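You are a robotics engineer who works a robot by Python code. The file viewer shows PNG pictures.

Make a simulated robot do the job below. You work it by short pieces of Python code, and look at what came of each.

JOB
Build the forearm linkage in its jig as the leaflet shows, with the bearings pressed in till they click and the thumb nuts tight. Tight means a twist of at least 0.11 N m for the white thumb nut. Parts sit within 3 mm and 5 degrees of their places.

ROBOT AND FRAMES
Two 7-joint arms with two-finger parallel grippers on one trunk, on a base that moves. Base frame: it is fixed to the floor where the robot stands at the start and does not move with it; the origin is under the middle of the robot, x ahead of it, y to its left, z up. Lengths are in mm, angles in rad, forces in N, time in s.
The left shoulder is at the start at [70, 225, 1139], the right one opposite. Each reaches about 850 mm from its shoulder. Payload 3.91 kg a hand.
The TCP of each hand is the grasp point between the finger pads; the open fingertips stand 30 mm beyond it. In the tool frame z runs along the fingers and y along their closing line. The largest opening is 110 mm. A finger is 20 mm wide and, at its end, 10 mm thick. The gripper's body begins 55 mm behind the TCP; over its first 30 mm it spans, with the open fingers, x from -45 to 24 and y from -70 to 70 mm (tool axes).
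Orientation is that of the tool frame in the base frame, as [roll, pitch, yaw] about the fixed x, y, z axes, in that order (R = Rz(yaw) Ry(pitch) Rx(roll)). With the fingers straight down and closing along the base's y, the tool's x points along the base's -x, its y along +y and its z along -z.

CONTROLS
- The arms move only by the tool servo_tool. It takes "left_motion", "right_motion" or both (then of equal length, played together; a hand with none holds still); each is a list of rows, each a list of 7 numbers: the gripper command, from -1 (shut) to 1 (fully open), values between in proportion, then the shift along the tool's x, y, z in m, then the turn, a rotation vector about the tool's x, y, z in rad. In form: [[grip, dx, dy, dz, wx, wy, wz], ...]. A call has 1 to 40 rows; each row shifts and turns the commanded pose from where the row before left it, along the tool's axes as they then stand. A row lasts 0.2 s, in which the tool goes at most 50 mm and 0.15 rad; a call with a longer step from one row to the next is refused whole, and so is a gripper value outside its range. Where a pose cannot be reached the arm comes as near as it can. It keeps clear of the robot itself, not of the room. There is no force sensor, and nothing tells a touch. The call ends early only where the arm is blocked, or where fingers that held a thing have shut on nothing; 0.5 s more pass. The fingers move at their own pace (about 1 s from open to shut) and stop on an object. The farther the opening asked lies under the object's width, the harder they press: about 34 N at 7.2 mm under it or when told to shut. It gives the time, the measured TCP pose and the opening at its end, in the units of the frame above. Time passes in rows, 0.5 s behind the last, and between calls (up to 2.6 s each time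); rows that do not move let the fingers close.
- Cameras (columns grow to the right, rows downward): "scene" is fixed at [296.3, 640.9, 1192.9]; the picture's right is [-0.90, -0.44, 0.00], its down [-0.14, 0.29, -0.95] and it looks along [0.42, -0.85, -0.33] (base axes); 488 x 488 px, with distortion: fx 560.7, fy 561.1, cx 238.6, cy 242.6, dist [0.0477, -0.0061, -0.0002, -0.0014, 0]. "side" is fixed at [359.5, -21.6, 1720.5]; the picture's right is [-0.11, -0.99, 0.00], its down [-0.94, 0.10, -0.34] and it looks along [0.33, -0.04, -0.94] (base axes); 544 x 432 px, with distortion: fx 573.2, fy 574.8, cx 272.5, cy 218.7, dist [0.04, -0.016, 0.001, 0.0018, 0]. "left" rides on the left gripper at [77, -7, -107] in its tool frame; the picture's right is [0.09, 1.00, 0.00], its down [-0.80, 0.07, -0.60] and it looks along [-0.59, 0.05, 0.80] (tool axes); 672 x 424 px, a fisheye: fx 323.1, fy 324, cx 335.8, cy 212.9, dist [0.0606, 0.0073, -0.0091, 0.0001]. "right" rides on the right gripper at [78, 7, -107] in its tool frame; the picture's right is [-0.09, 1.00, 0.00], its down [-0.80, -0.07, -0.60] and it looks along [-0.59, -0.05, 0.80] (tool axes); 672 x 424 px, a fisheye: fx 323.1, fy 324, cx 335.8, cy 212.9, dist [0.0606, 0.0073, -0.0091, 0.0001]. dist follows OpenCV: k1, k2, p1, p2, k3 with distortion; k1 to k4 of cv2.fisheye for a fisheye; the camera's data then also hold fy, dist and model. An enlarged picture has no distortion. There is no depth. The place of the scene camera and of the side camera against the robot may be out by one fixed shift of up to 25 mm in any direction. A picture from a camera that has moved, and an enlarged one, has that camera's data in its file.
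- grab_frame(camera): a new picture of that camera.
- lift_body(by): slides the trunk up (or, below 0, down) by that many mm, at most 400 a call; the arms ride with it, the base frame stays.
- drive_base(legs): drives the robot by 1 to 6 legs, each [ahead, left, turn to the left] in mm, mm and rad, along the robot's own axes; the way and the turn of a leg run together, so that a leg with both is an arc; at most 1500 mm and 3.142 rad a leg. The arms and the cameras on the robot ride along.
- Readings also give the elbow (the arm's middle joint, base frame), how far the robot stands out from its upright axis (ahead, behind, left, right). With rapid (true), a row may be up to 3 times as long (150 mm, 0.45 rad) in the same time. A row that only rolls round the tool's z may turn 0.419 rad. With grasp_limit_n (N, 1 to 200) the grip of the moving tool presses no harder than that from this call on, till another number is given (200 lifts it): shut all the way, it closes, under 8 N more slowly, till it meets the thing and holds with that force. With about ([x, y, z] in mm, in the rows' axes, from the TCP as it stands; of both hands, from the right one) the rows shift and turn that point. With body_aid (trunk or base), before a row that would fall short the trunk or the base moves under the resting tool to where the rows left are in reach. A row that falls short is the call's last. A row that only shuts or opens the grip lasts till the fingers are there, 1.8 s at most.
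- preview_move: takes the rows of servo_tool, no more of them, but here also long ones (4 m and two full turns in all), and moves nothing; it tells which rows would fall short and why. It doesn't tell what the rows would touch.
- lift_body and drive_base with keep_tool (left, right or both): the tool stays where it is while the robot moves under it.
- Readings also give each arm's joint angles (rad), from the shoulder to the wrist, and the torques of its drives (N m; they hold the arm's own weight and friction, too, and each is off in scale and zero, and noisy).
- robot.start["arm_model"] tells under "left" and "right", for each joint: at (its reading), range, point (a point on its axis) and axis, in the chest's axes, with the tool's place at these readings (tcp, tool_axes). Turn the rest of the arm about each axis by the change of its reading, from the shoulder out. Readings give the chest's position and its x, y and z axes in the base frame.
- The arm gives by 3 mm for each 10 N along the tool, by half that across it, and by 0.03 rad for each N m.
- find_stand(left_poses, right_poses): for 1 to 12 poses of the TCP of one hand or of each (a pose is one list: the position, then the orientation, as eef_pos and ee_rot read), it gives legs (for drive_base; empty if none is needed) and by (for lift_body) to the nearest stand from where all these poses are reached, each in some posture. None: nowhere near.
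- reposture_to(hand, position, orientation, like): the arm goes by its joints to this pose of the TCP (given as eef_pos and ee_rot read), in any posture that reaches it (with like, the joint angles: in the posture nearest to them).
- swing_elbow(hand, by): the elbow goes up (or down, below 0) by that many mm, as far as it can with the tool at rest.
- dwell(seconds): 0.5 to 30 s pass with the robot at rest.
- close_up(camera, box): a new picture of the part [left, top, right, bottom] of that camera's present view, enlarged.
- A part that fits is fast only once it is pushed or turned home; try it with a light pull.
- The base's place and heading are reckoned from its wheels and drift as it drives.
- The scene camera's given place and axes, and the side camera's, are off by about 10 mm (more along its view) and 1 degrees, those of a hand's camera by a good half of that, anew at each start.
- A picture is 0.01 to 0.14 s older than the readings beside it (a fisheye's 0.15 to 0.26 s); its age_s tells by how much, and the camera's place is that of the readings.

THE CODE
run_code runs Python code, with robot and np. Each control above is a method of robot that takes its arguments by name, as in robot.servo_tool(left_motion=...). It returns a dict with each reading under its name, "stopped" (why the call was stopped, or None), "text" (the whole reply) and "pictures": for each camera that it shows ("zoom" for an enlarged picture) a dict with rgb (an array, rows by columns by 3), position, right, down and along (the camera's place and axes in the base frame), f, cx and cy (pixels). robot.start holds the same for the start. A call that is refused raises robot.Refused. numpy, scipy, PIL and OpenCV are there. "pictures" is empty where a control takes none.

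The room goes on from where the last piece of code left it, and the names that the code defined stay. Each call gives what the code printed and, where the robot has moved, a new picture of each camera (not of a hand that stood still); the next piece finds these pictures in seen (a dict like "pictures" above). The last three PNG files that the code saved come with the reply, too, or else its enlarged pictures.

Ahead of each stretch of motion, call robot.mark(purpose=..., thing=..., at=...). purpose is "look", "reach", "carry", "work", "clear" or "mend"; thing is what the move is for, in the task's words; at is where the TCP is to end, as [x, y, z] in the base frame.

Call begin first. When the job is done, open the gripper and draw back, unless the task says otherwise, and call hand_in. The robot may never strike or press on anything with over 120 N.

Request:
begin()

```text
The code runs in /workdir/runs/start0.
t: 0.0
left_eef_pos: [454.9, 159.2, 1060.0]
left_ee_rot: [-3.141, -0.003, 3.141]
left_finger_gap: 110.1
left_joint angles: [2.396, 0.59, -2.028, 1.82, -1.461, 0.653, 2.681]
left_joint torques: [12.75, -1.18, 6.0, -4.09, -0.03, 0.03, 0.01]
left_elbow: [254.4, 377.9, 1324.6]
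right_eef_pos: [418.4, -248.8, 1068.8]
right_ee_rot: [-3.14, -0.002, -3.141]
right_finger_gap: 110.0
right_joint angles: [-0.26, 2.501, 0.55, 2.03, -1.164, 0.819, 2.602]
right_joint torques: [10.19, 3.79, 4.43, -6.55, 0.04, 0.1, -0.01]
right_elbow: [148.2, -394.2, 1373.8]
trunk travel left (down, up): [-634.0, 306.0]
robot x, y, heading: [-4.3, 1.7, -0.0]
stands out: [506.0, 265.0, 451.0, 475.0]
chest position: [4.0, -0.7, 1138.6]
chest axes: [[1.0, 0.0, -0.0036], [0.0, 1.0, 0.0003], [0.0036, -0.0003, 1.0]]
at 0 s; pictures: scene, right, left, side
```

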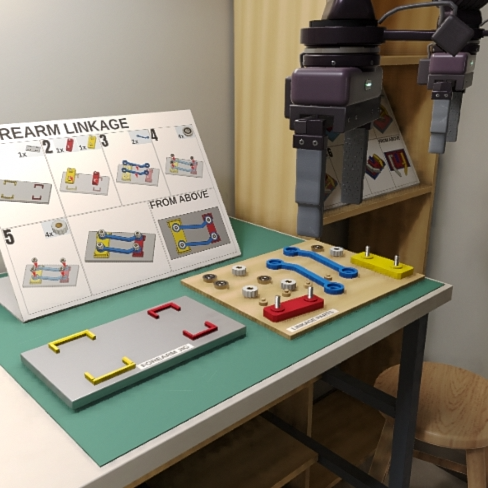

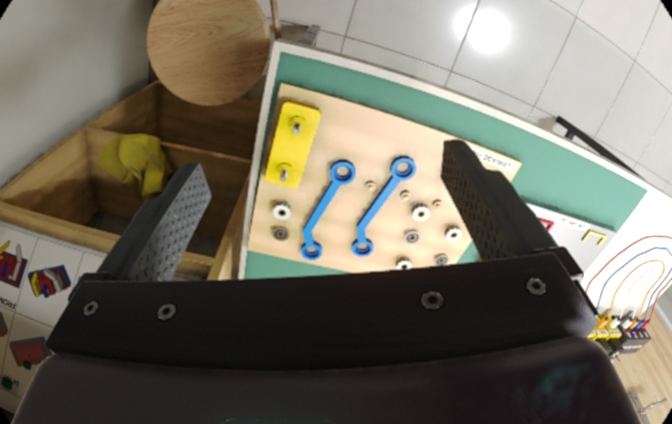

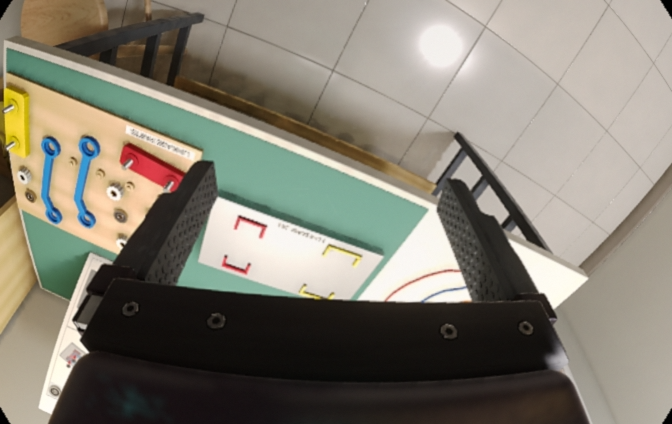

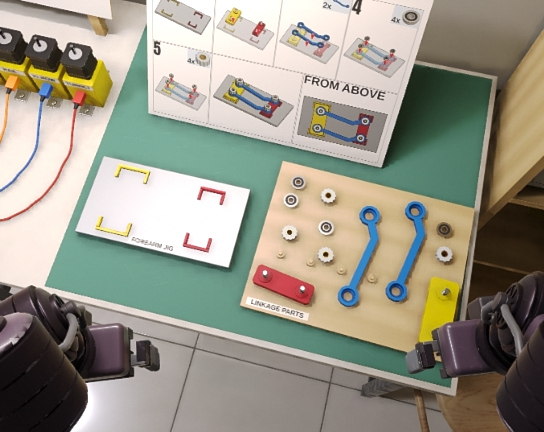

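```python
from PIL import Image
import cv2
def save(p,name):
    Image.fromarray(p['rgb']).save(name)
r=robot.close_up(camera='scene',box=[0,100,245,320]); print(r['text']); print(r['pictures'].keys()); z=r['pictures']['zoom']; print(z['rgb'].shape, {k:v for k,v in z.items() if k!='rgb'})
save(z,'a.png')
r=robot.close_up(camera='side',box=[140,0,430,180]); save(r['pictures']['zoom'],'b.png')
r=robot.close_up(camera='side',box=[230,150,490,370]); save(r['pictures']['zoom'],'c.png')
print(robot.start.keys()); print(robot.start['arm_model'])
```

```text
2.01 times; it has an f, cx and cy of its own
dict_keys(['zoom'])
(488, 488, 3) {'position': array([ 296.3,  640.9, 1192.9]), 'right': array([-0.8973, -0.4415,  0.    ]), 'down': array([-0.1439,  0.2925, -0.9454]), 'along': array([ 0.4174, -0.8483, -0.326 ]), 'f': 1127.9, 'cx': 475.1, 'cy': 309.1, 'age_s': 0.097}
dict_keys(['stopped', 'text', 't', 'left_eef_pos', 'left_ee_rot', 'left_finger_gap', 'left_joint angles', 'left_joint torques', 'left_elbow', 'right_eef_pos', 'right_ee_rot', 'right_finger_gap', 'right_joint angles', 'right_joint torques', 'right_elbow', 'trunk travel left (down, up)', 'robot x, y, heading', 'stands out', 'chest position', 'chest axes', 'pictures', 'arm_model'])
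{'left': {'at': [2.39704, 0.5894, -2.02737, 1.82125, -1.46154, 0.65258, 2.68048], 'range': [[-1.15192, 2.96706], [-0.40143, 2.56563], [-2.56563, 2.56563], [0.03491, 2.51327], [-1.46608, 1.46608], [-2.00713, 2.00713], [-3.00197, 3.00197]], 'point': [[65.9, 155.4, 0.4], [65.9, 225.4, 0.4], [116.4, 275.4, 55.5], [247.5, 377.2, 185.7], [404.8, 139.0, 174.2], [446.0, 159.3, 114.9], [446.3, 159.3, 59.9]], 'axis': [[0.0, -1.0, 0.0003], [-0.7378, 0.0002, 0.675], [-0.5611, -0.556, -0.6132], [0.4968, 0.3662, -0.7868], [-0.7077, -0.3538, -0.6116], [-0.4452, 0.8954, -0.0029], [-0.0061, 0.0002, 1.0]], 'slides': [False, False, False, False, False, False, False], 'tcp': [447.1, 159.3, -75.1], 'tool_axes': [[-1.0, -0.0003, -0.0061], [-0.0003, 1.0, -0.0002], [0.0061, -0.0002, -1.0]]}, 'right': {'at': [-0.25988, 2.50071, 0.5496, 2.02895, -1.16448, 0.81804, 2.60229], 'range': [[-1.15192, 2.96706], [-0.40143, 2.56563], [-2.56563, 2.56563], [0.03491, 2.51327], [-1.46608, 1.46608], [-2.00713, 2.00713], [-3.00197, 3.00197]], 'point': [[65.9, -154.6, 0.5], [65.9, -224.6, 0.5], [84.2, -278.4, 70.3], [145.0, -395.6, 234.9], [362.1, -220.2, 173.7], [409.4, -248.3, 122.8], [409.7, -248.4, 67.8]], 'axis': [[0.0, -1.0, 0.0003], [-0.9673, 0.0001, 0.2535], [0.2032, -0.5977, 0.7755], [-0.3761, 0.6837, 0.6254], [0.5821, -0.3509, 0.7335], [0.5136, 0.858, 0.0029], [0.0061, -0.0003, -1.0]], 'slides': [False, False, False, False, False, False, False], 'tcp': [410.5, -248.4, -67.2], 'tool_axes': [[-1.0, 0.0001, -0.0061], [0.0001, 1.0, -0.0003], [0.0061, -0.0003, -1.0]]}}
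at 0 s; pictures: a.png, b.png, c.png
```

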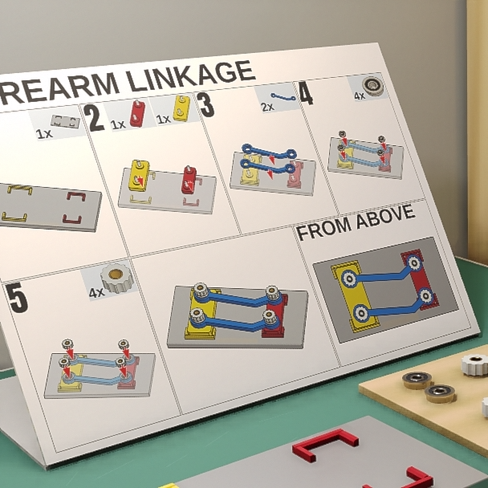

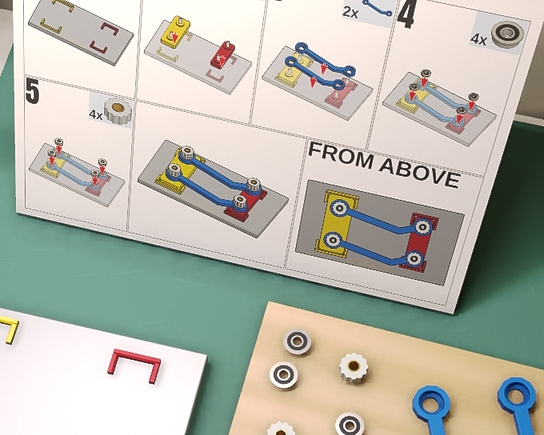

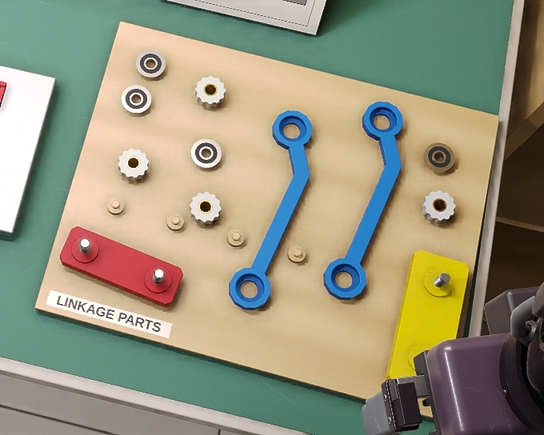

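```python
def zoom(cam,box,name=None,up=None):
    r=robot.close_up(camera=cam,box=[int(b) for b in box]); p=r['pictures']['zoom']
    if name:
        im=Image.fromarray(p['rgb'])
        if up: im=im.resize((int(im.width*up),int(im.height*up)),Image.LANCZOS)
        im.save(name)
    return p
zoom('side',[295,80,395,160],'a.png',1.8)
zoom('side',[205,60,305,140],'b.png',1.8)
zoom('scene',[150,185,235,270],'c.png',1.8)
```

```text
at 0 s; pictures: a.png, b.png, c.png
```

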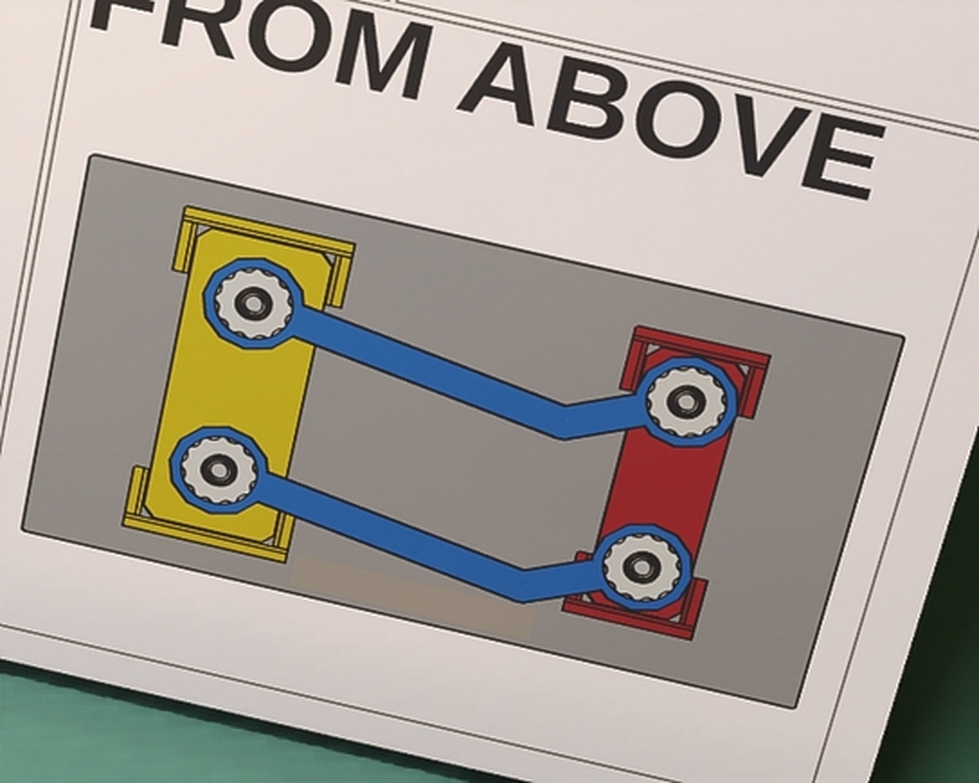

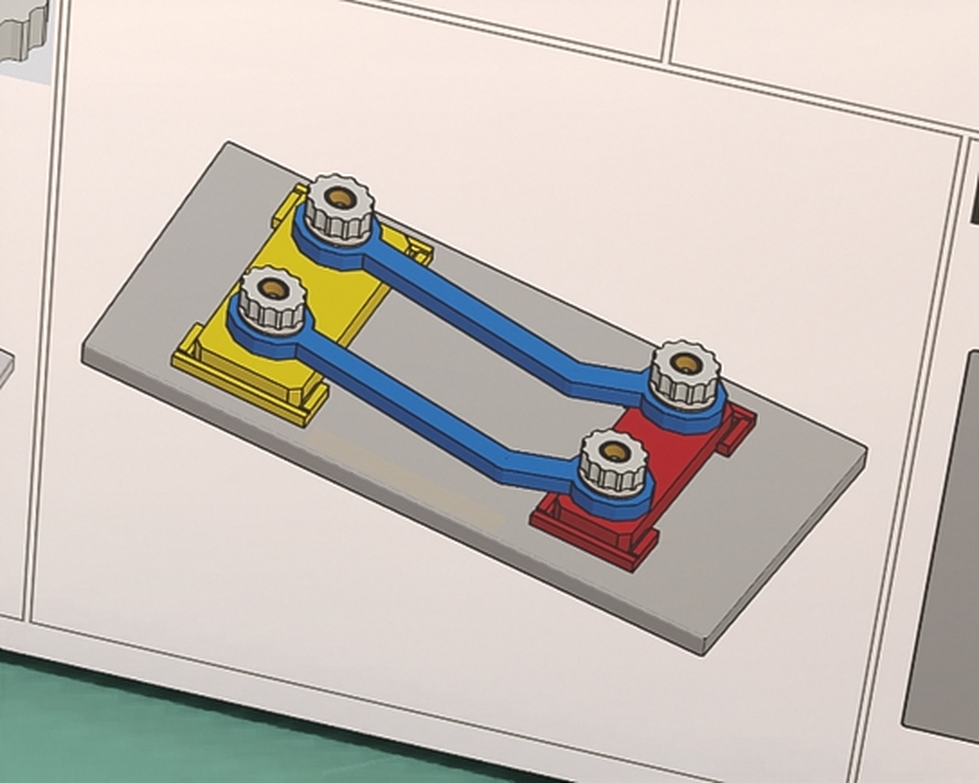

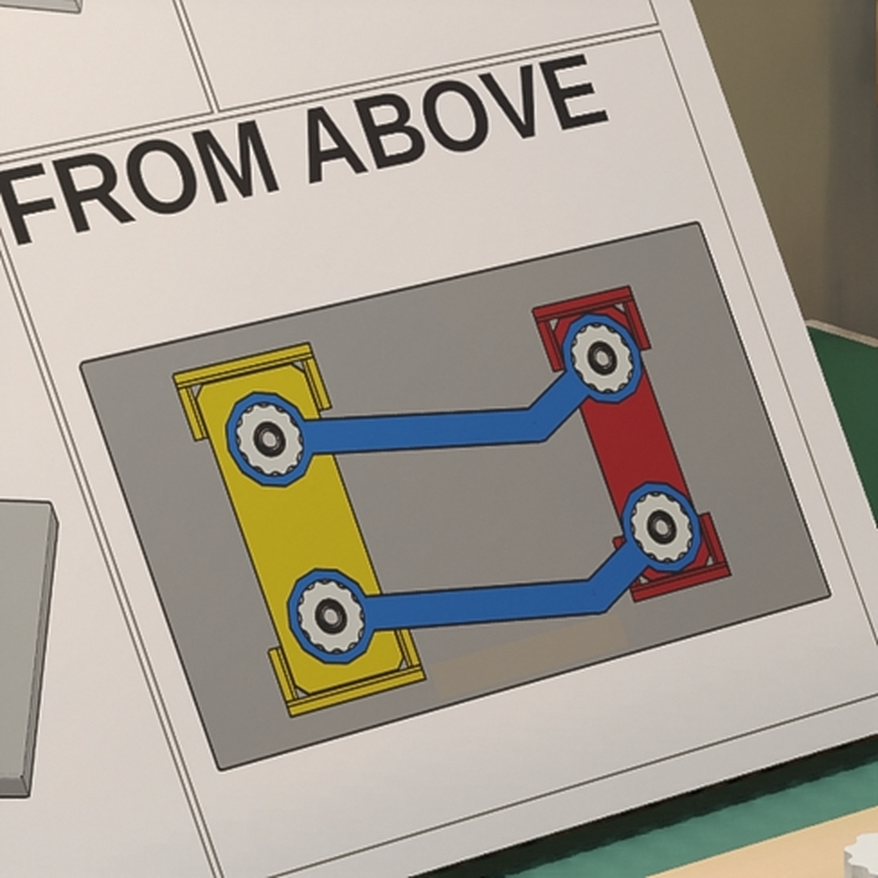

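```python
ps=[zoom('scene',b) for b in ([40,130,120,210],[95,120,175,200],[140,110,220,190],[0,215,85,300])]
im=np.vstack([np.hstack([ps[0]['rgb'],ps[1]['rgb']]),np.hstack([ps[2]['rgb'],ps[3]['rgb']])]);Image.fromarray(im).save('a.png')
ps=[zoom('side',b) for b in ([205,0,285,64],[270,0,350,64],[335,0,435,80],[140,40,225,112])]
print([p['rgb'].shape for p in ps])
im=np.vstack([np.hstack([ps[0]['rgb'],ps[1]['rgb']]),np.hstack([ps[2]['rgb'],ps[3]['rgb']])]);Image.fromarray(im).save('b.png')
zoom('scene',[78,205,160,287],'c.png',1.8)
```

```text
[(435, 544, 3), (435, 544, 3), (435, 544, 3), (435, 544, 3)]
at 0 s; pictures: a.png, b.png, c.png
```

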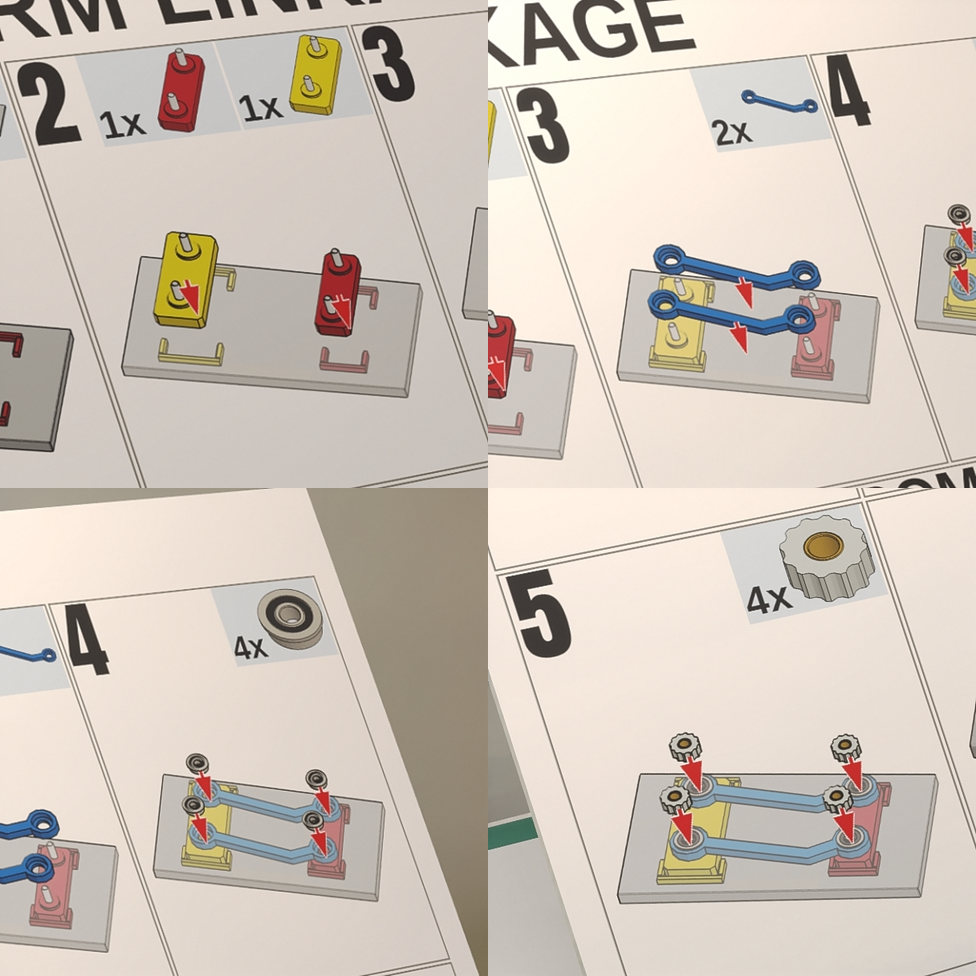

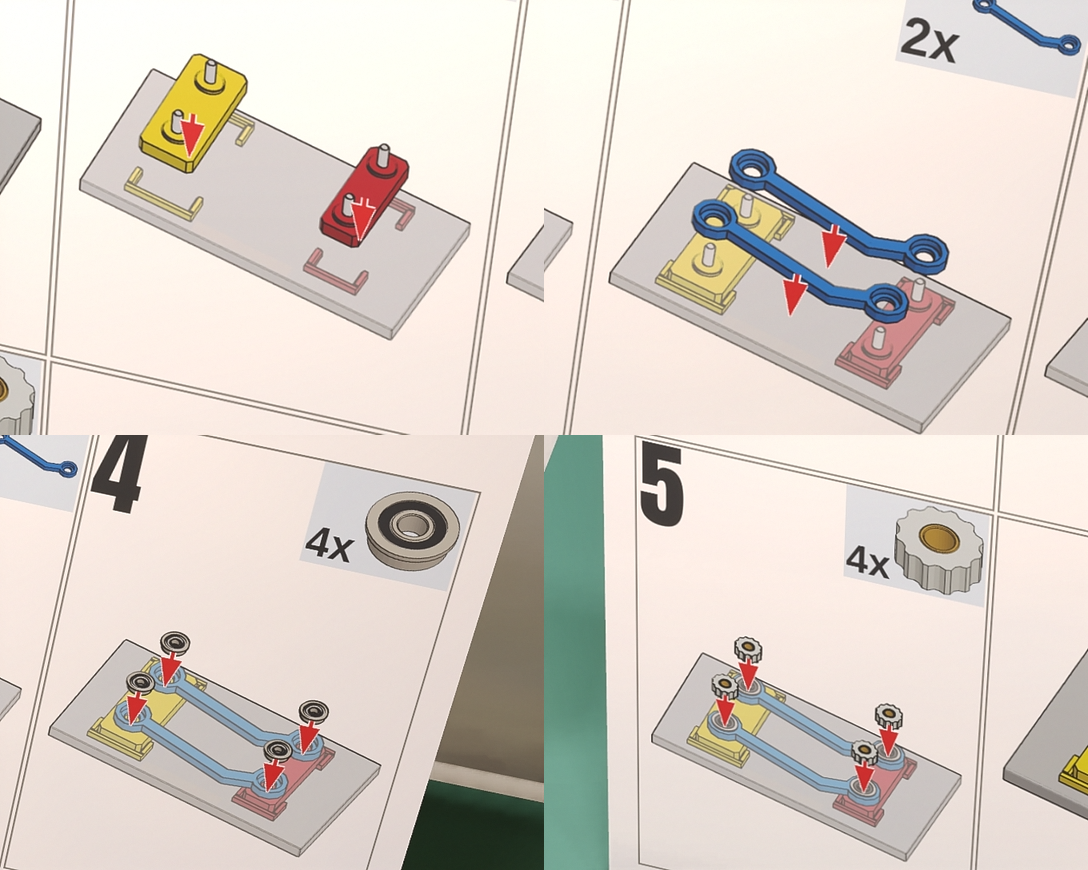

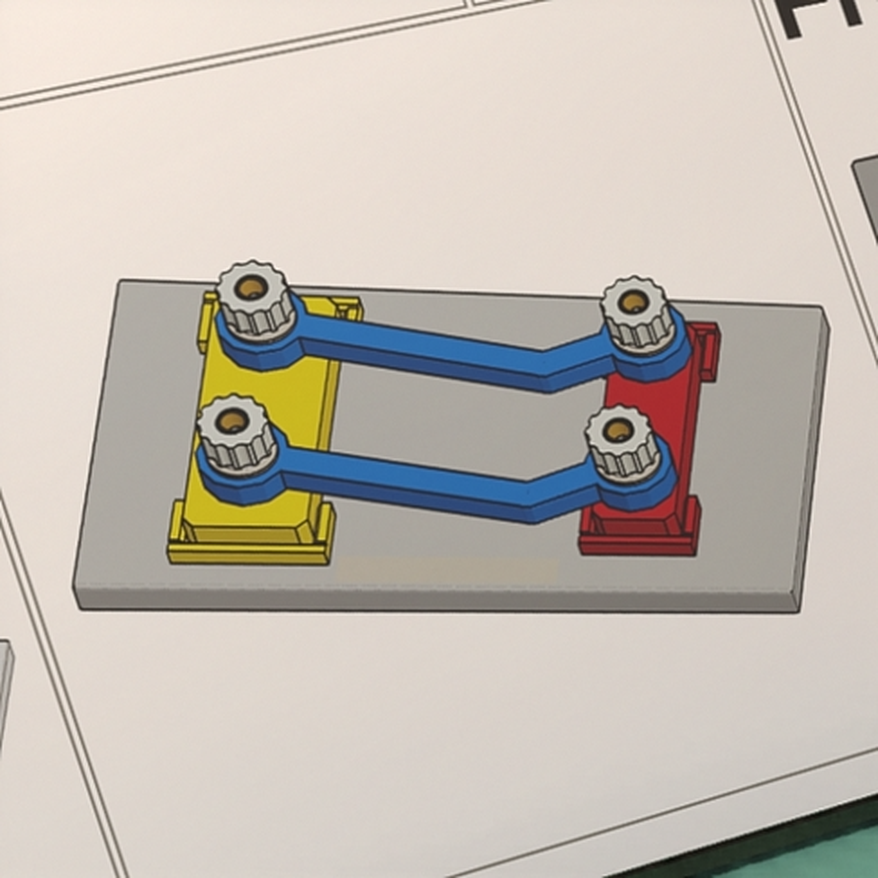

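```python
def quad(cam,boxes,name):
    ps=[zoom(cam,b) for b in boxes]
    h=min(p['rgb'].shape[0] for p in ps);w=min(p['rgb'].shape[1] for p in ps)
    a=[p['rgb'][:h,:w] for p in ps]
    im=np.vstack([np.hstack(a[:2]),np.hstack(a[2:])]) if len(a)==4 else np.hstack(a)
    Image.fromarray(im).save(name); return ps
S1=quad('scene',[[190,240,270,320],[255,260,335,340],[275,225,365,315],[340,220,425,305]],'a.png')
S2=quad('side',[[265,168,355,240],[245,235,345,315],[350,195,460,283],[330,250,460,354]],'b.png')
S3=quad('right',[[250,90,380,190],[250,180,380,270],[340,150,470,240],[360,200,480,280]],'c.png')
```

```text
at 0 s; pictures: a.png, b.png, c.png
```

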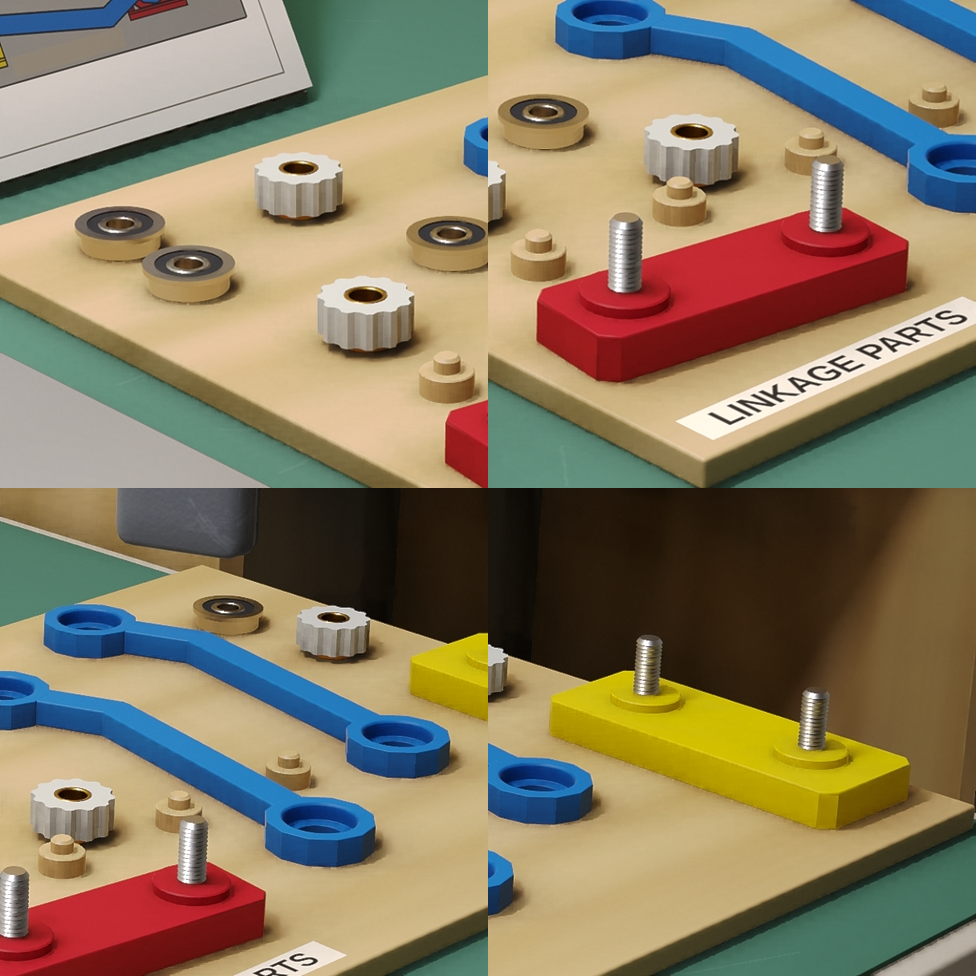

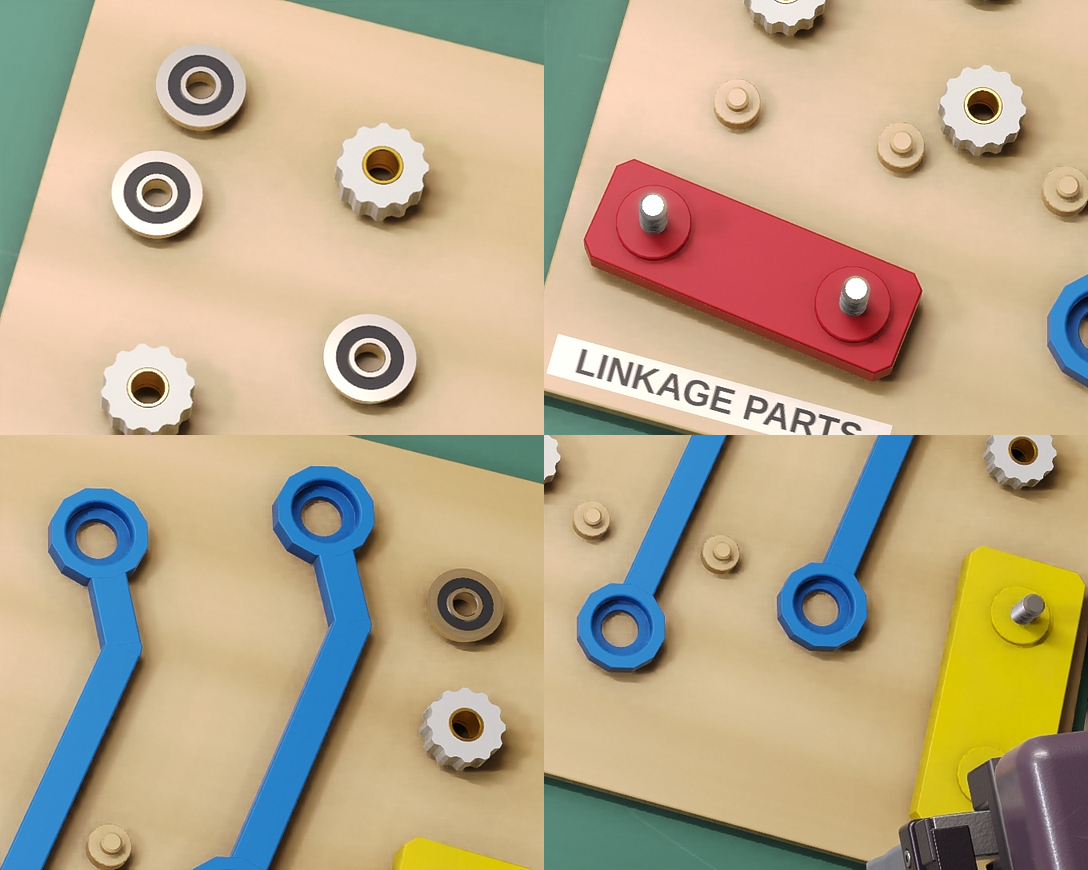

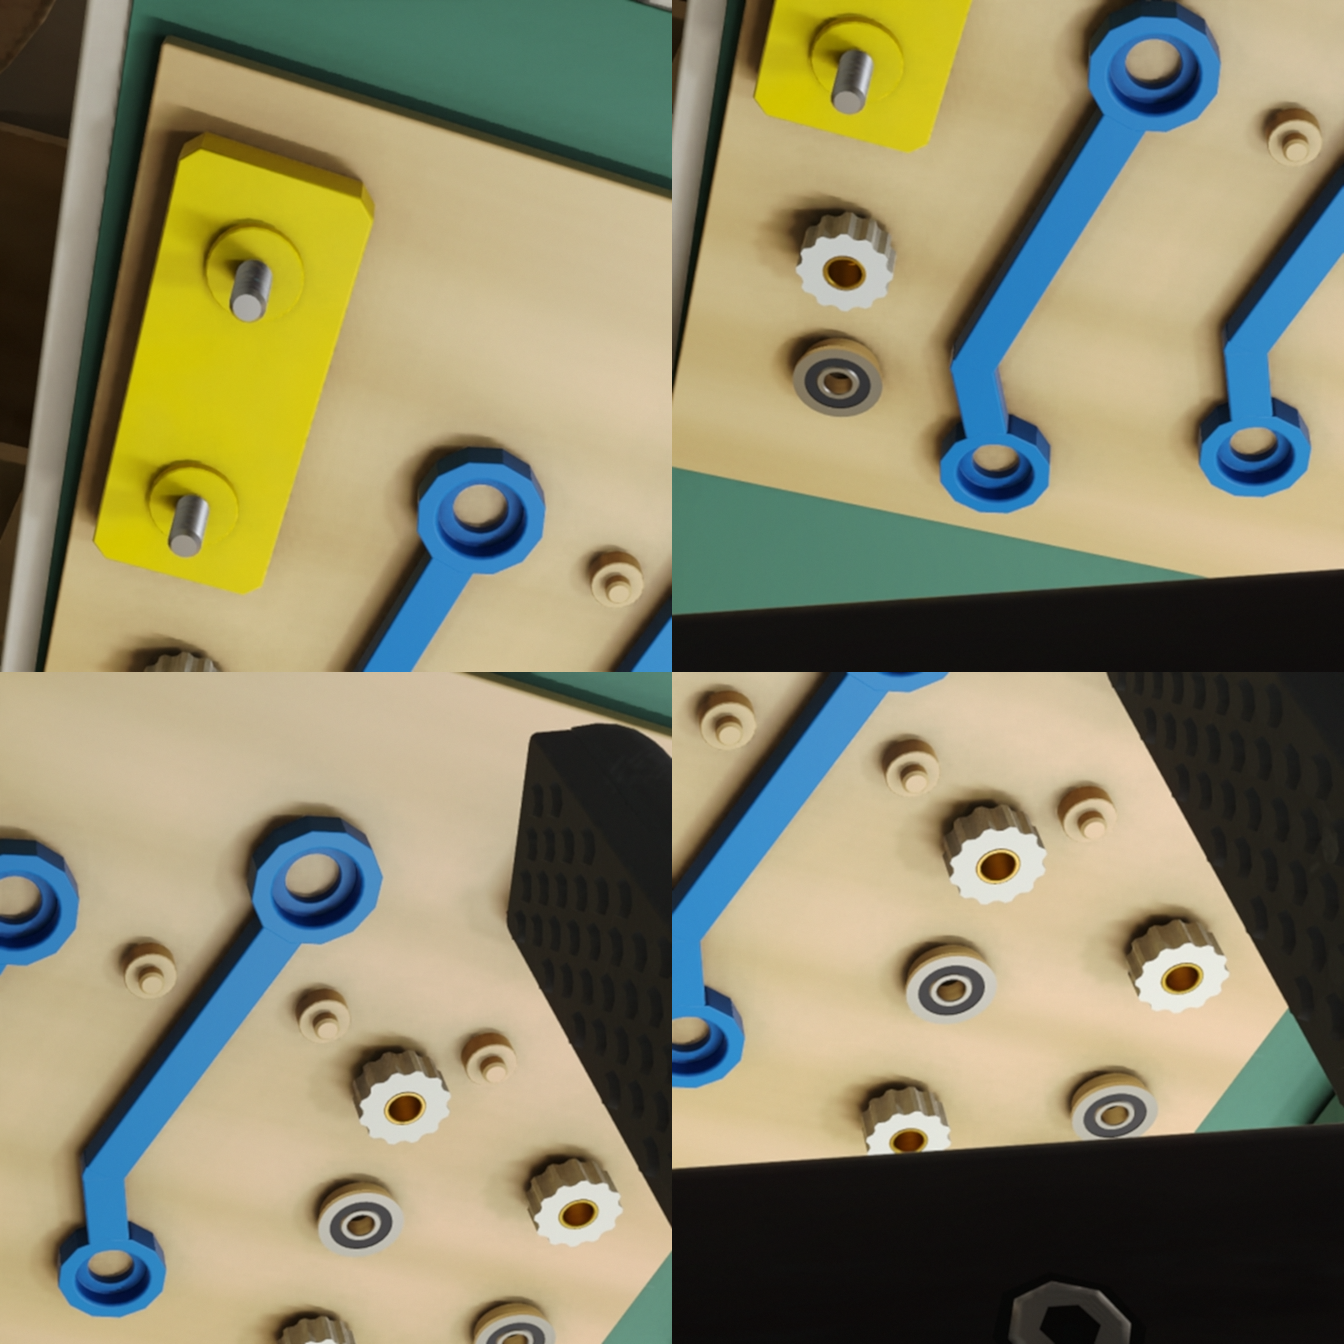

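```python
for k,p in robot.start['pictures'].items(): print(k,{a:b for a,b in p.items() if a!='rgb'})
print({a:b for a,b in S3[0].items() if a!='rgb'})
J1=quad('scene',[[35,310,115,390],[70,330,150,410],[135,280,215,360],[160,295,240,375]],'a.png')
J2=quad('side',[[80,155,175,231],[75,190,170,266],[165,165,260,241],[155,205,250,281]],'b.png')
J3=quad('left',[[200,195,290,285],[290,225,380,315],[105,120,195,210],[10,130,120,240]],'c.png')
```

```text
scene {'position': array([ 296.3,  640.9, 1192.9]), 'right': array([-0.8973, -0.4415,  0.    ]), 'down': array([-0.1439,  0.2925, -0.9454]), 'along': array([ 0.4174, -0.8483, -0.326 ]), 'f': 560.7, 'cx': 238.6, 'cy': 242.6, 'fy': 561.1, 'dist': array([ 0.0477, -0.0061, -0.0002, -0.0014,  0.    ]), 'model': 'radial', 'age_s': 0.097}
right {'position': array([ 340.9, -242.5, 1175.1]), 'right': array([0.088 , 0.9961, 0.0012]), 'down': array([ 0.8008, -0.0715,  0.5947]), 'along': array([ 0.5925, -0.0513, -0.804 ]), 'f': 323.1, 'cx': 335.8, 'cy': 212.9, 'fy': 324.0, 'dist': array([ 0.0606,  0.0073, -0.0091,  0.0001]), 'model': 'fisheye', 'age_s': 0.249}
left {'position': array([ 377.3,  151.9, 1168.1]), 'right': array([-8.800e-02,  9.961e-01,  4.000e-04]), 'down': array([0.8015, 0.0705, 0.5939]), 'along': array([ 0.5915,  0.0525, -0.8046]), 'f': 323.1, 'cx': 335.8, 'cy': 212.9, 'fy': 324.0, 'dist': array([ 0.0606,  0.0073, -0.0091,  0.0001]), 'model': 'fisheye', 'age_s': 0.251}
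side {'position': array([ 359.5,  -21.6, 1720.5]), 'right': array([-0.107 , -0.9943,  0.    ]), 'down': array([-0.9367,  0.1008, -0.3354]), 'along': array([ 0.3335, -0.0359, -0.9421]), 'f': 573.2, 'cx': 272.5, 'cy': 218.7, 'fy': 574.8, 'dist': array([ 0.04  , -0.016 ,  0.001 ,  0.0018,  0.    ]), 'model': 'radial', 'age_s': 0.106}
{'position': array([ 340.9, -242.5, 1175.1]), 'right': array([0.088 , 0.9961, 0.0012]), 'down': array([ 0.8008, -0.0715,  0.5947]), 'along': array([ 0.5925, -0.0513, -0.804 ]), 'f': 1581.6, 'cx': 445.8, 'cy': 710.7, 'age_s': 0.249}
at 0 s; pictures: a.png, b.png, c.png
```

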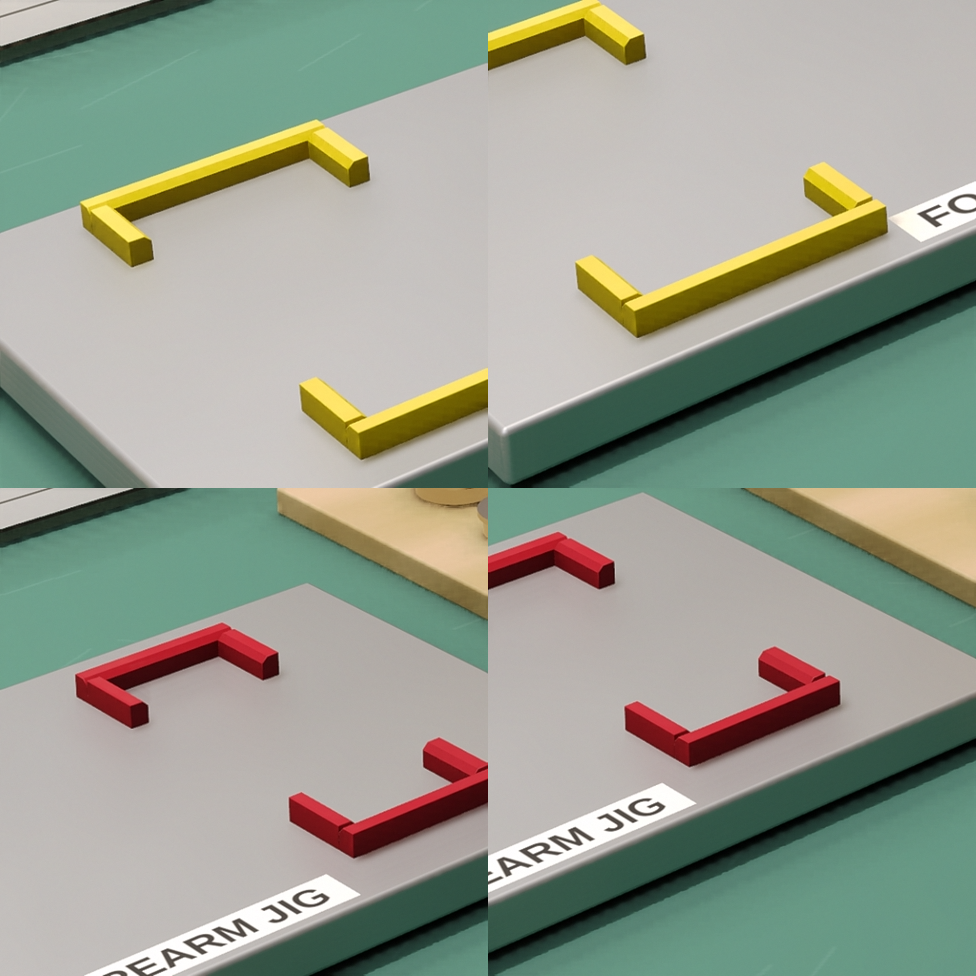

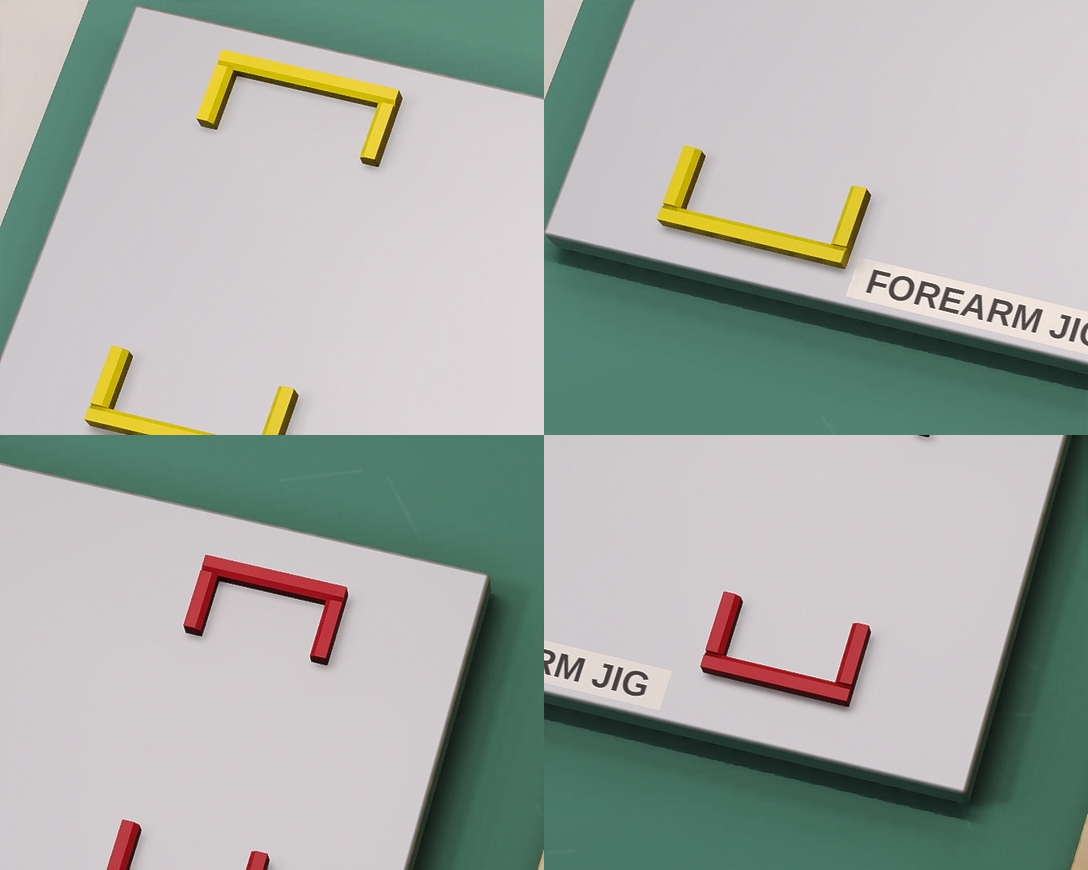

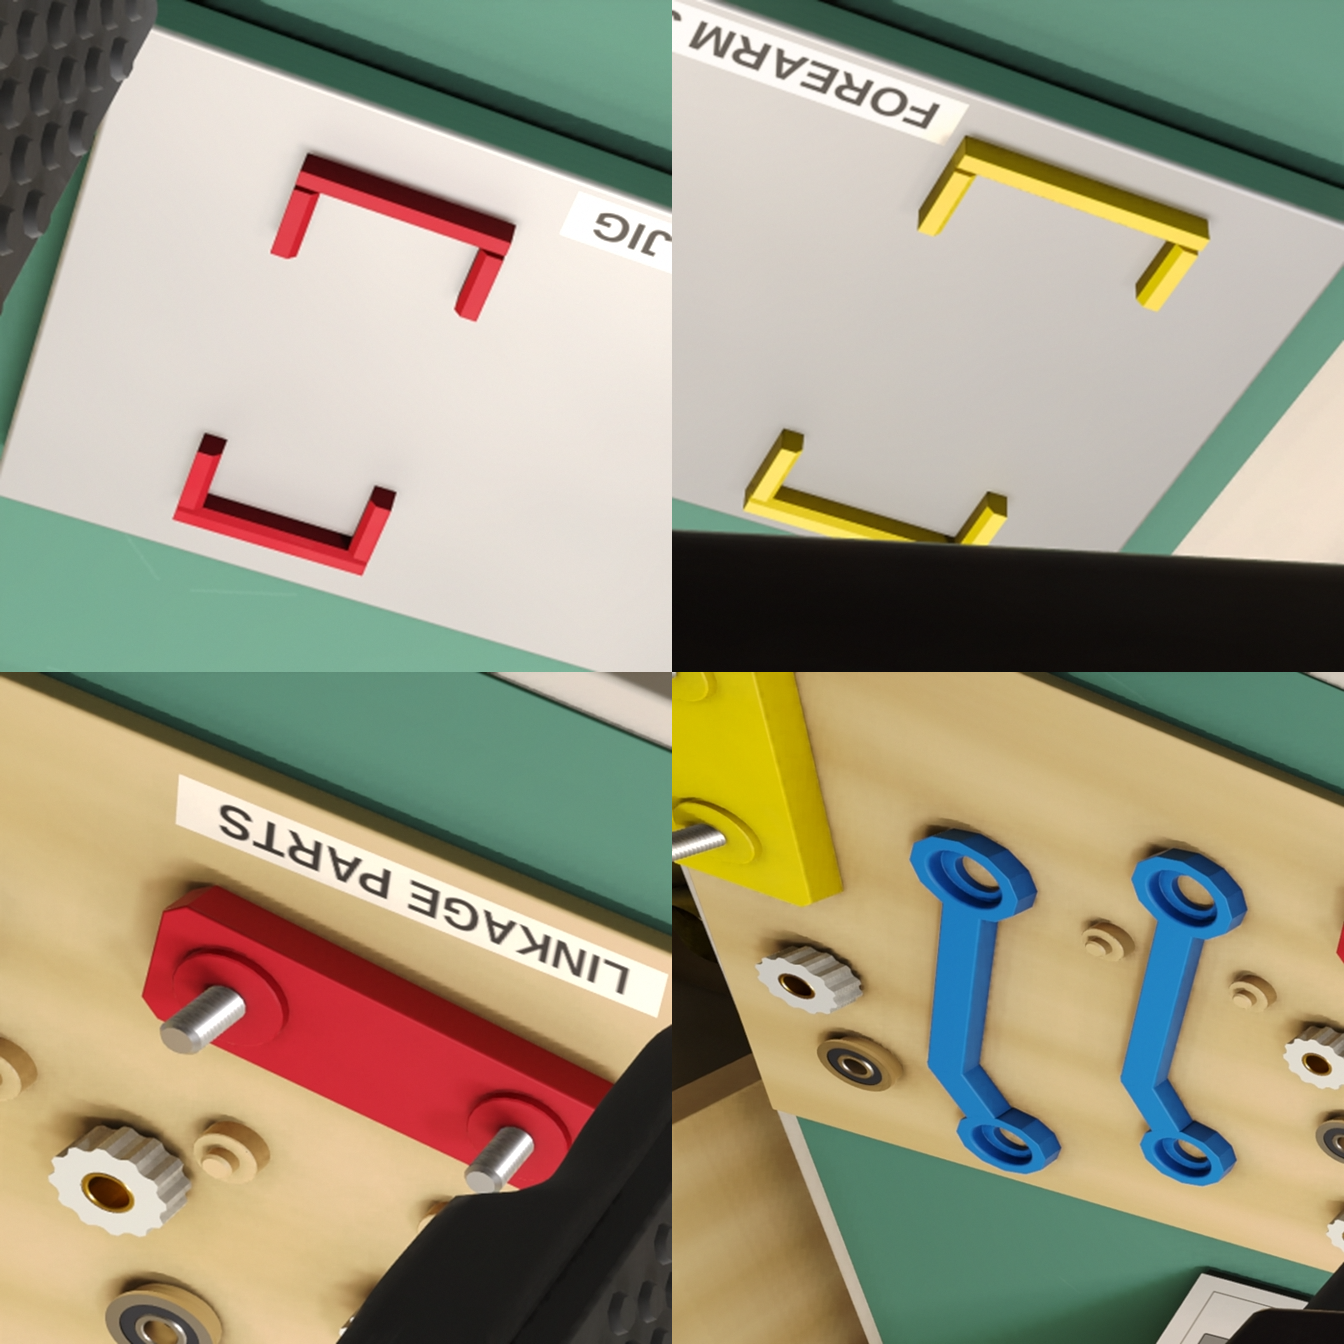

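```python
from scipy.spatial.transform import Rotation as Rot
from scipy.optimize import least_squares
from scipy import ndimage as ndi
np.set_printoptions(precision=3,suppress=True,linewidth=160)
for q,c in ((S1,'scene'),(S2,'side'),(S3,'right'),(J1,'scene'),(J2,'side'),(J3,'left')):
    for p in q: p['cam']=c; p['st']=0
def ortho(M):
    U,_,Vt=np.linalg.svd(M); return U@Vt
def nomR(p):
    if '_R' not in p: p['_R']=ortho(np.array([p['right'],p['down'],p['along']]).T)
    return p['_R']
CAL={c:np.zeros(6) for c in ('scene','side','left','right')}
def campose(p,cal=None):
    c=(cal or CAL)[p['cam']]; R=nomR(p)
    return p['position']+R@c[:3], R@Rot.from_rotvec(c[3:]).as_matrix()
def proj(p,X,cal=None):
    o,R=campose(p,cal); q=(np.asarray(X,float)-o)@R
    return np.stack([p['f']*q[...,0]/q[...,2]+p['cx'],p['f']*q[...,1]/q[...,2]+p['cy']],-1)
def ray(p,uv,cal=None):
    o,R=campose(p,cal); d=R@np.array([(uv[0]-p['cx'])/p['f'],(uv[1]-p['cy'])/p['f'],1]); return o,d/np.linalg.norm(d)
def tri(obs):
    A=np.zeros((3,3));b=np.zeros(3)
    for p,uv in obs:
        o,d=ray(p,uv);M=np.eye(3)-np.outer(d,d);A+=M;b+=M@o
    return np.linalg.solve(A,b)
def onz(p,uv,z):
    o,d=ray(p,uv); return o+d*(z-o[2])/d[2]
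OBS=[]
def addq(Q,d):
    h,w=Q[0]['rgb'].shape[:2]
    for n,u,v in d:
        i=int(u//w)+2*int(v//h); OBS.append((n,Q[i],np.array([u%w,v%h],float)))
addq(S1,[('B1',120,222),('B2',188,263),('N1',298,168),('N2',365,295),('B3',450,232),('P1',447,357),('N3',692,131),('R1',625,217),('R2',827,160),('P2',679,182),('P3',811,132),('P4',934,89),('B4',228,607),('N4',334,617),('LBf',85,616),('LBn',398,732),('LAn',321,817),('Y1',649,638),('Y2',817,692)])
addq(S2,[('B1',200,86),('B2',156,192),('N1',382,164),('N2',147,386),('B3',369,357),('R1',652,205),('R2',855,290),('N3',983,104),('P1',736,99),('P2',901,142),('P3',1067,186),('LAf',97,531),('LBf',324,510),('B4',465,604),('N4',465,724),('P4',109,841),('Y1',1033,604),('LAn',621,623),('LBn',823,602)])
addq(S3,[('Y2',247,307),('Y1',184,544),('LBn',481,519),('P4',617,590),('N4',844,272),('B4',837,382),('LBf',995,472),('LAf',1254,455),('P3',326,1026),('P2',494,1072),('N3',405,1108),('N2',578,1213),('B3',360,1224),('LAn',317,888),('B2',1114,1113),('N1',908,1141)])
addq(J3,[('R2',180,1037),('R1',483,1180),('N3',107,1193),('N4',796,985),('B4',855,1066),
  ('rnRb',308,153),('rnLb',515,226),('rfRt',173,518),('rfLt',362,575),('ynRb',968,136),('ynLb',1207,220),('yfRt',744,506)])
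addq(J1,[('yfLt',81,203),('yfRt',318,120),('ynLb',638,337),('ynRb',887,231),('rfLt',76,675),('rfRt',223,623),('rnLb',690,766),('rnRb',840,703)])
addq(J2,[('yfLt',221,49),('yfRt',399,90),('ynLb',661,225),('ynRb',845,268),('rfLt',205,555),('rfRt',347,587),('rnLb',702,671),('rnRb',849,706)])
names=sorted({o[0] for o in OBS})
P={n:tri([(p,uv) for m,p,uv in OBS if m==n]) for n in names}
cams=list(CAL)
def res(x):
    cal={c:x[6*i:6*i+6] for i,c in enumerate(cams)}; X=dict(zip(names,x[24:].reshape(-1,3)))
    r=[(proj(p,X[n],cal)-uv)/1.0 for n,p,uv in OBS]
    for c in cams:
        s=[18,18,18,.017,.017,.017] if c in('scene','side') else [4,4,4,.008,.008,.008]
        r.append(cal[c]/s)
    for g in (['B1','B2','B3','B4'],['N1','N2','N3','N4'],['P1','P2','P3','P4'],['R1','R2','Y1','Y2'],['rnRb','rnLb','ynRb','ynLb'],['rfRt','rfLt','yfRt','yfLt']):
        z=np.array([X[n][2] for n in g]); r.append((z-z.mean())/0.1)
    return np.concatenate(r)
s=least_squares(res,np.r_[np.zeros(24),np.array([P[n] for n in names]).ravel()],x_scale='jac')
for i,c in enumerate(cams): CAL[c]=s.x[6*i:6*i+6]; print(c,CAL[c])
P=dict(zip(names,s.x[24:].reshape(-1,3)))
for n in names: print(n,P[n])
print(np.sqrt(np.mean(s.fun[:2*len(OBS)]**2)))
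for a,b in (('R1','R2'),('Y1','Y2'),('LAf','LAn'),('LBf','LBn'),('rnRb','rnLb'),('ynRb','ynLb')): d=P[a]-P[b]; print(a,b,np.linalg.norm(d),np.degrees(np.arctan2(d[1],d[0])))
```

```text
scene [-8.567 11.215  0.603  0.004 -0.015 -0.003]
side [ 1.689 -7.991  5.411  0.005  0.011  0.008]
left [ 0.235 -3.253 -3.611  0.     0.002  0.004]
right [ 0.345  3.014  2.629 -0.003 -0.001  0.005]
B1 [ 751.425 -121.055  818.332]
B2 [ 720.721 -104.563  818.293]
B3 [ 665.905 -156.313  818.322]
B4 [ 639.856 -349.404  818.297]
LAf [ 679.618 -231.734  818.678]
LAn [ 548.296 -173.665  820.489]
LBf [ 677.938 -308.79   820.597]
LBn [ 547.454 -251.137  820.543]
N1 [ 719.409 -167.469  824.6  ]
N2 [662.2   -94.155 824.574]
N3 [ 618.005 -147.884  824.644]
N4 [ 596.926 -338.214  824.621]
P1 [629.641 -75.374 820.577]
P2 [ 610.85  -122.626  820.573]
P3 [ 591.467 -169.644  820.574]
P4 [ 572.469 -216.579  820.478]
R1 [593.68  -45.994 844.675]
R2 [ 562.442 -100.626  844.668]
Y1 [ 533.531 -322.283  844.679]
Y2 [ 475.687 -297.102  844.654]
rfLt [761.562  43.925 822.964]
rfRt [746.449   3.309 822.954]
rnLb [660.546  81.874 817.419]
rnRb [645.38   41.377 817.396]
yfLt [818.982 180.407 822.929]
yfRt [799.228 128.501 822.905]
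ynLb [706.502 222.613 817.377]
ynRb [687.301 171.03  817.4  ]
0.6966991097636567
R1 R2 62.93210676705995 60.23914433413951
Y1 Y2 63.08768996741955 -23.525214618847915
LAf LAn 143.59924966365796 -23.854750264424844
LBf LBn 142.65280281889488 -23.83771977750962
rnRb rnLb 43.243271217007745 -110.53016472650981
ynRb ynLb 55.04042486769799 -110.41733575209976
at 0 s; pictures: none, as the robot has not moved
```

```python
from PIL import ImageDraw
ST={'r':robot.start,'n':0}
FULL=dict(robot.start['pictures'])
def fullpx(cam,X):
    p=FULL[cam]; p['cam']=cam
    o,R=campose(p); q=(np.asarray(X,float)-o)@R; x,y=q[0]/q[2],q[1]/q[2]; r=np.hypot(x,y); k=p['dist']
    if p['model']=='fisheye':
        t=np.arctan(r); s=t*(1+k[0]*t**2+k[1]*t**4+k[2]*t**6+k[3]*t**8)/max(r,1e-9)
    else: s=1+k[0]*r*r+k[1]*r**4
    return np.array([p['f']*x*s+p['cx'],p['fy']*y*s+p['cy']]),np.linalg.norm(q)
def refresh(cam):
    if FULL[cam].get('st',0)!=ST['n'] and cam in('left','right'):
        FULL[cam]=robot.grab_frame(camera=cam)['pictures'][cam]; FULL[cam]['st']=ST['n']
def look(cam,X,size=60):
    refresh(cam)
    uv,d=fullpx(cam,X); H,W=FULL[cam]['rgb'].shape[:2]
    h=max(size/2*FULL[cam]['f']/d,12); hv=h*(0.8 if cam=='side' else 1)
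    box=[max(0,uv[0]-h),max(0,uv[1]-hv),min(W,uv[0]+h),min(H,uv[1]+hv)]
    p=zoom(cam,np.round(box)); p['cam']=cam; p['st']=ST['n']; return p
def plane(p,C,a,b,w,h,s=10,grid=5):
    # image right = a, image up = b
    xs=(np.arange(int(w*s))+.5)/s-w/2; ys=h/2-(np.arange(int(h*s))+.5)/s
    X=np.asarray(C,float)+xs[None,:,None]*np.asarray(a,float)+ys[:,None,None]*np.asarray(b,float)
    uv=proj(p,X).astype(np.float32)
    im=Image.fromarray(cv2.remap(p['rgb'],uv[...,0],uv[...,1],cv2.INTER_CUBIC)).convert('RGBA')
    if grid:
        ov=Image.new('RGBA',im.size,(0,0,0,0)); d=ImageDraw.Draw(ov)
        for g in np.arange(-(w//2//grid)*grid,w/2,grid):
            d.line([((g+w/2)*s,0),((g+w/2)*s,h*s)],fill=(255,0,255,200 if g==0 else 70)); d.text(((g+w/2)*s+2,0),'%g'%g,fill=(255,255,255,255))
        for g in np.arange(-(h//2//grid)*grid,h/2,grid):
            d.line([(0,(h/2-g)*s),(w*s,(h/2-g)*s)],fill=(255,0,255,200 if g==0 else 70)); d.text((0,(h/2-g)*s+1),'%g'%g,fill=(255,255,255,255))
        im=Image.alpha_composite(im,ov)
    return np.array(im.convert('RGB'))
def vert(p,C,w,h,s=10,grid=5):
    o,R=campose(p); d=np.asarray(C,float)-o; d[2]=0; d/=np.linalg.norm(d)
    return plane(p,C,[d[1],-d[0],0],[0,0,1],w,h,s,grid)
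def e(a): a=np.radians(a); return np.array([np.cos(a),np.sin(a),0])
def top(p,C,w,h,ang=0,s=10,grid=5): return plane(p,C,e(ang-90),e(ang),w,h,s,grid)
def sheet(ims,name,cols=2):
    h=max(i.shape[0] for i in ims); w=max(i.shape[1] for i in ims); rows=(len(ims)+cols-1)//cols
    o=np.zeros((rows*h,cols*w,3),np.uint8)
    for k,i in enumerate(ims): o[k//cols*h:k//cols*h+i.shape[0],k%cols*w:k%cols*w+i.shape[1]]=i
    Image.fromarray(o).save(name)
Z=np.array([0,0,1.])
ims=[]
for n in ('B2','N2','R1','LAn'):
    C=P[n].copy(); C[2]=826.4 if n=='R1' else 821.4
    ims.append(vert(look('scene',C,70),C,44,44,14,2))
sheet(ims,'a.png')
ims=[]
for n in ('B3','N3','LAn','LBn'):
    ims.append(top(look('right',P[n],60),P[n],40,40,-23.8,15,2))
sheet(ims,'b.png')
CY=(P['Y1']+P['Y2'])/2; CY[2]=825.4; CR=(P['R1']+P['R2'])/2; CR[2]=825.4
CL=(P['LBf']+P['LBn'])/2
sheet([top(look('right',CY,150),CY,60,180,-23.5,7),top(look('side',CR,150),CR,60,180,60.24,7),top(look('side',CL,230),CL,60,180,-23.84,7)],'c.png',3)
```

```text
at 0 s; pictures: a.png, b.png, c.png
```

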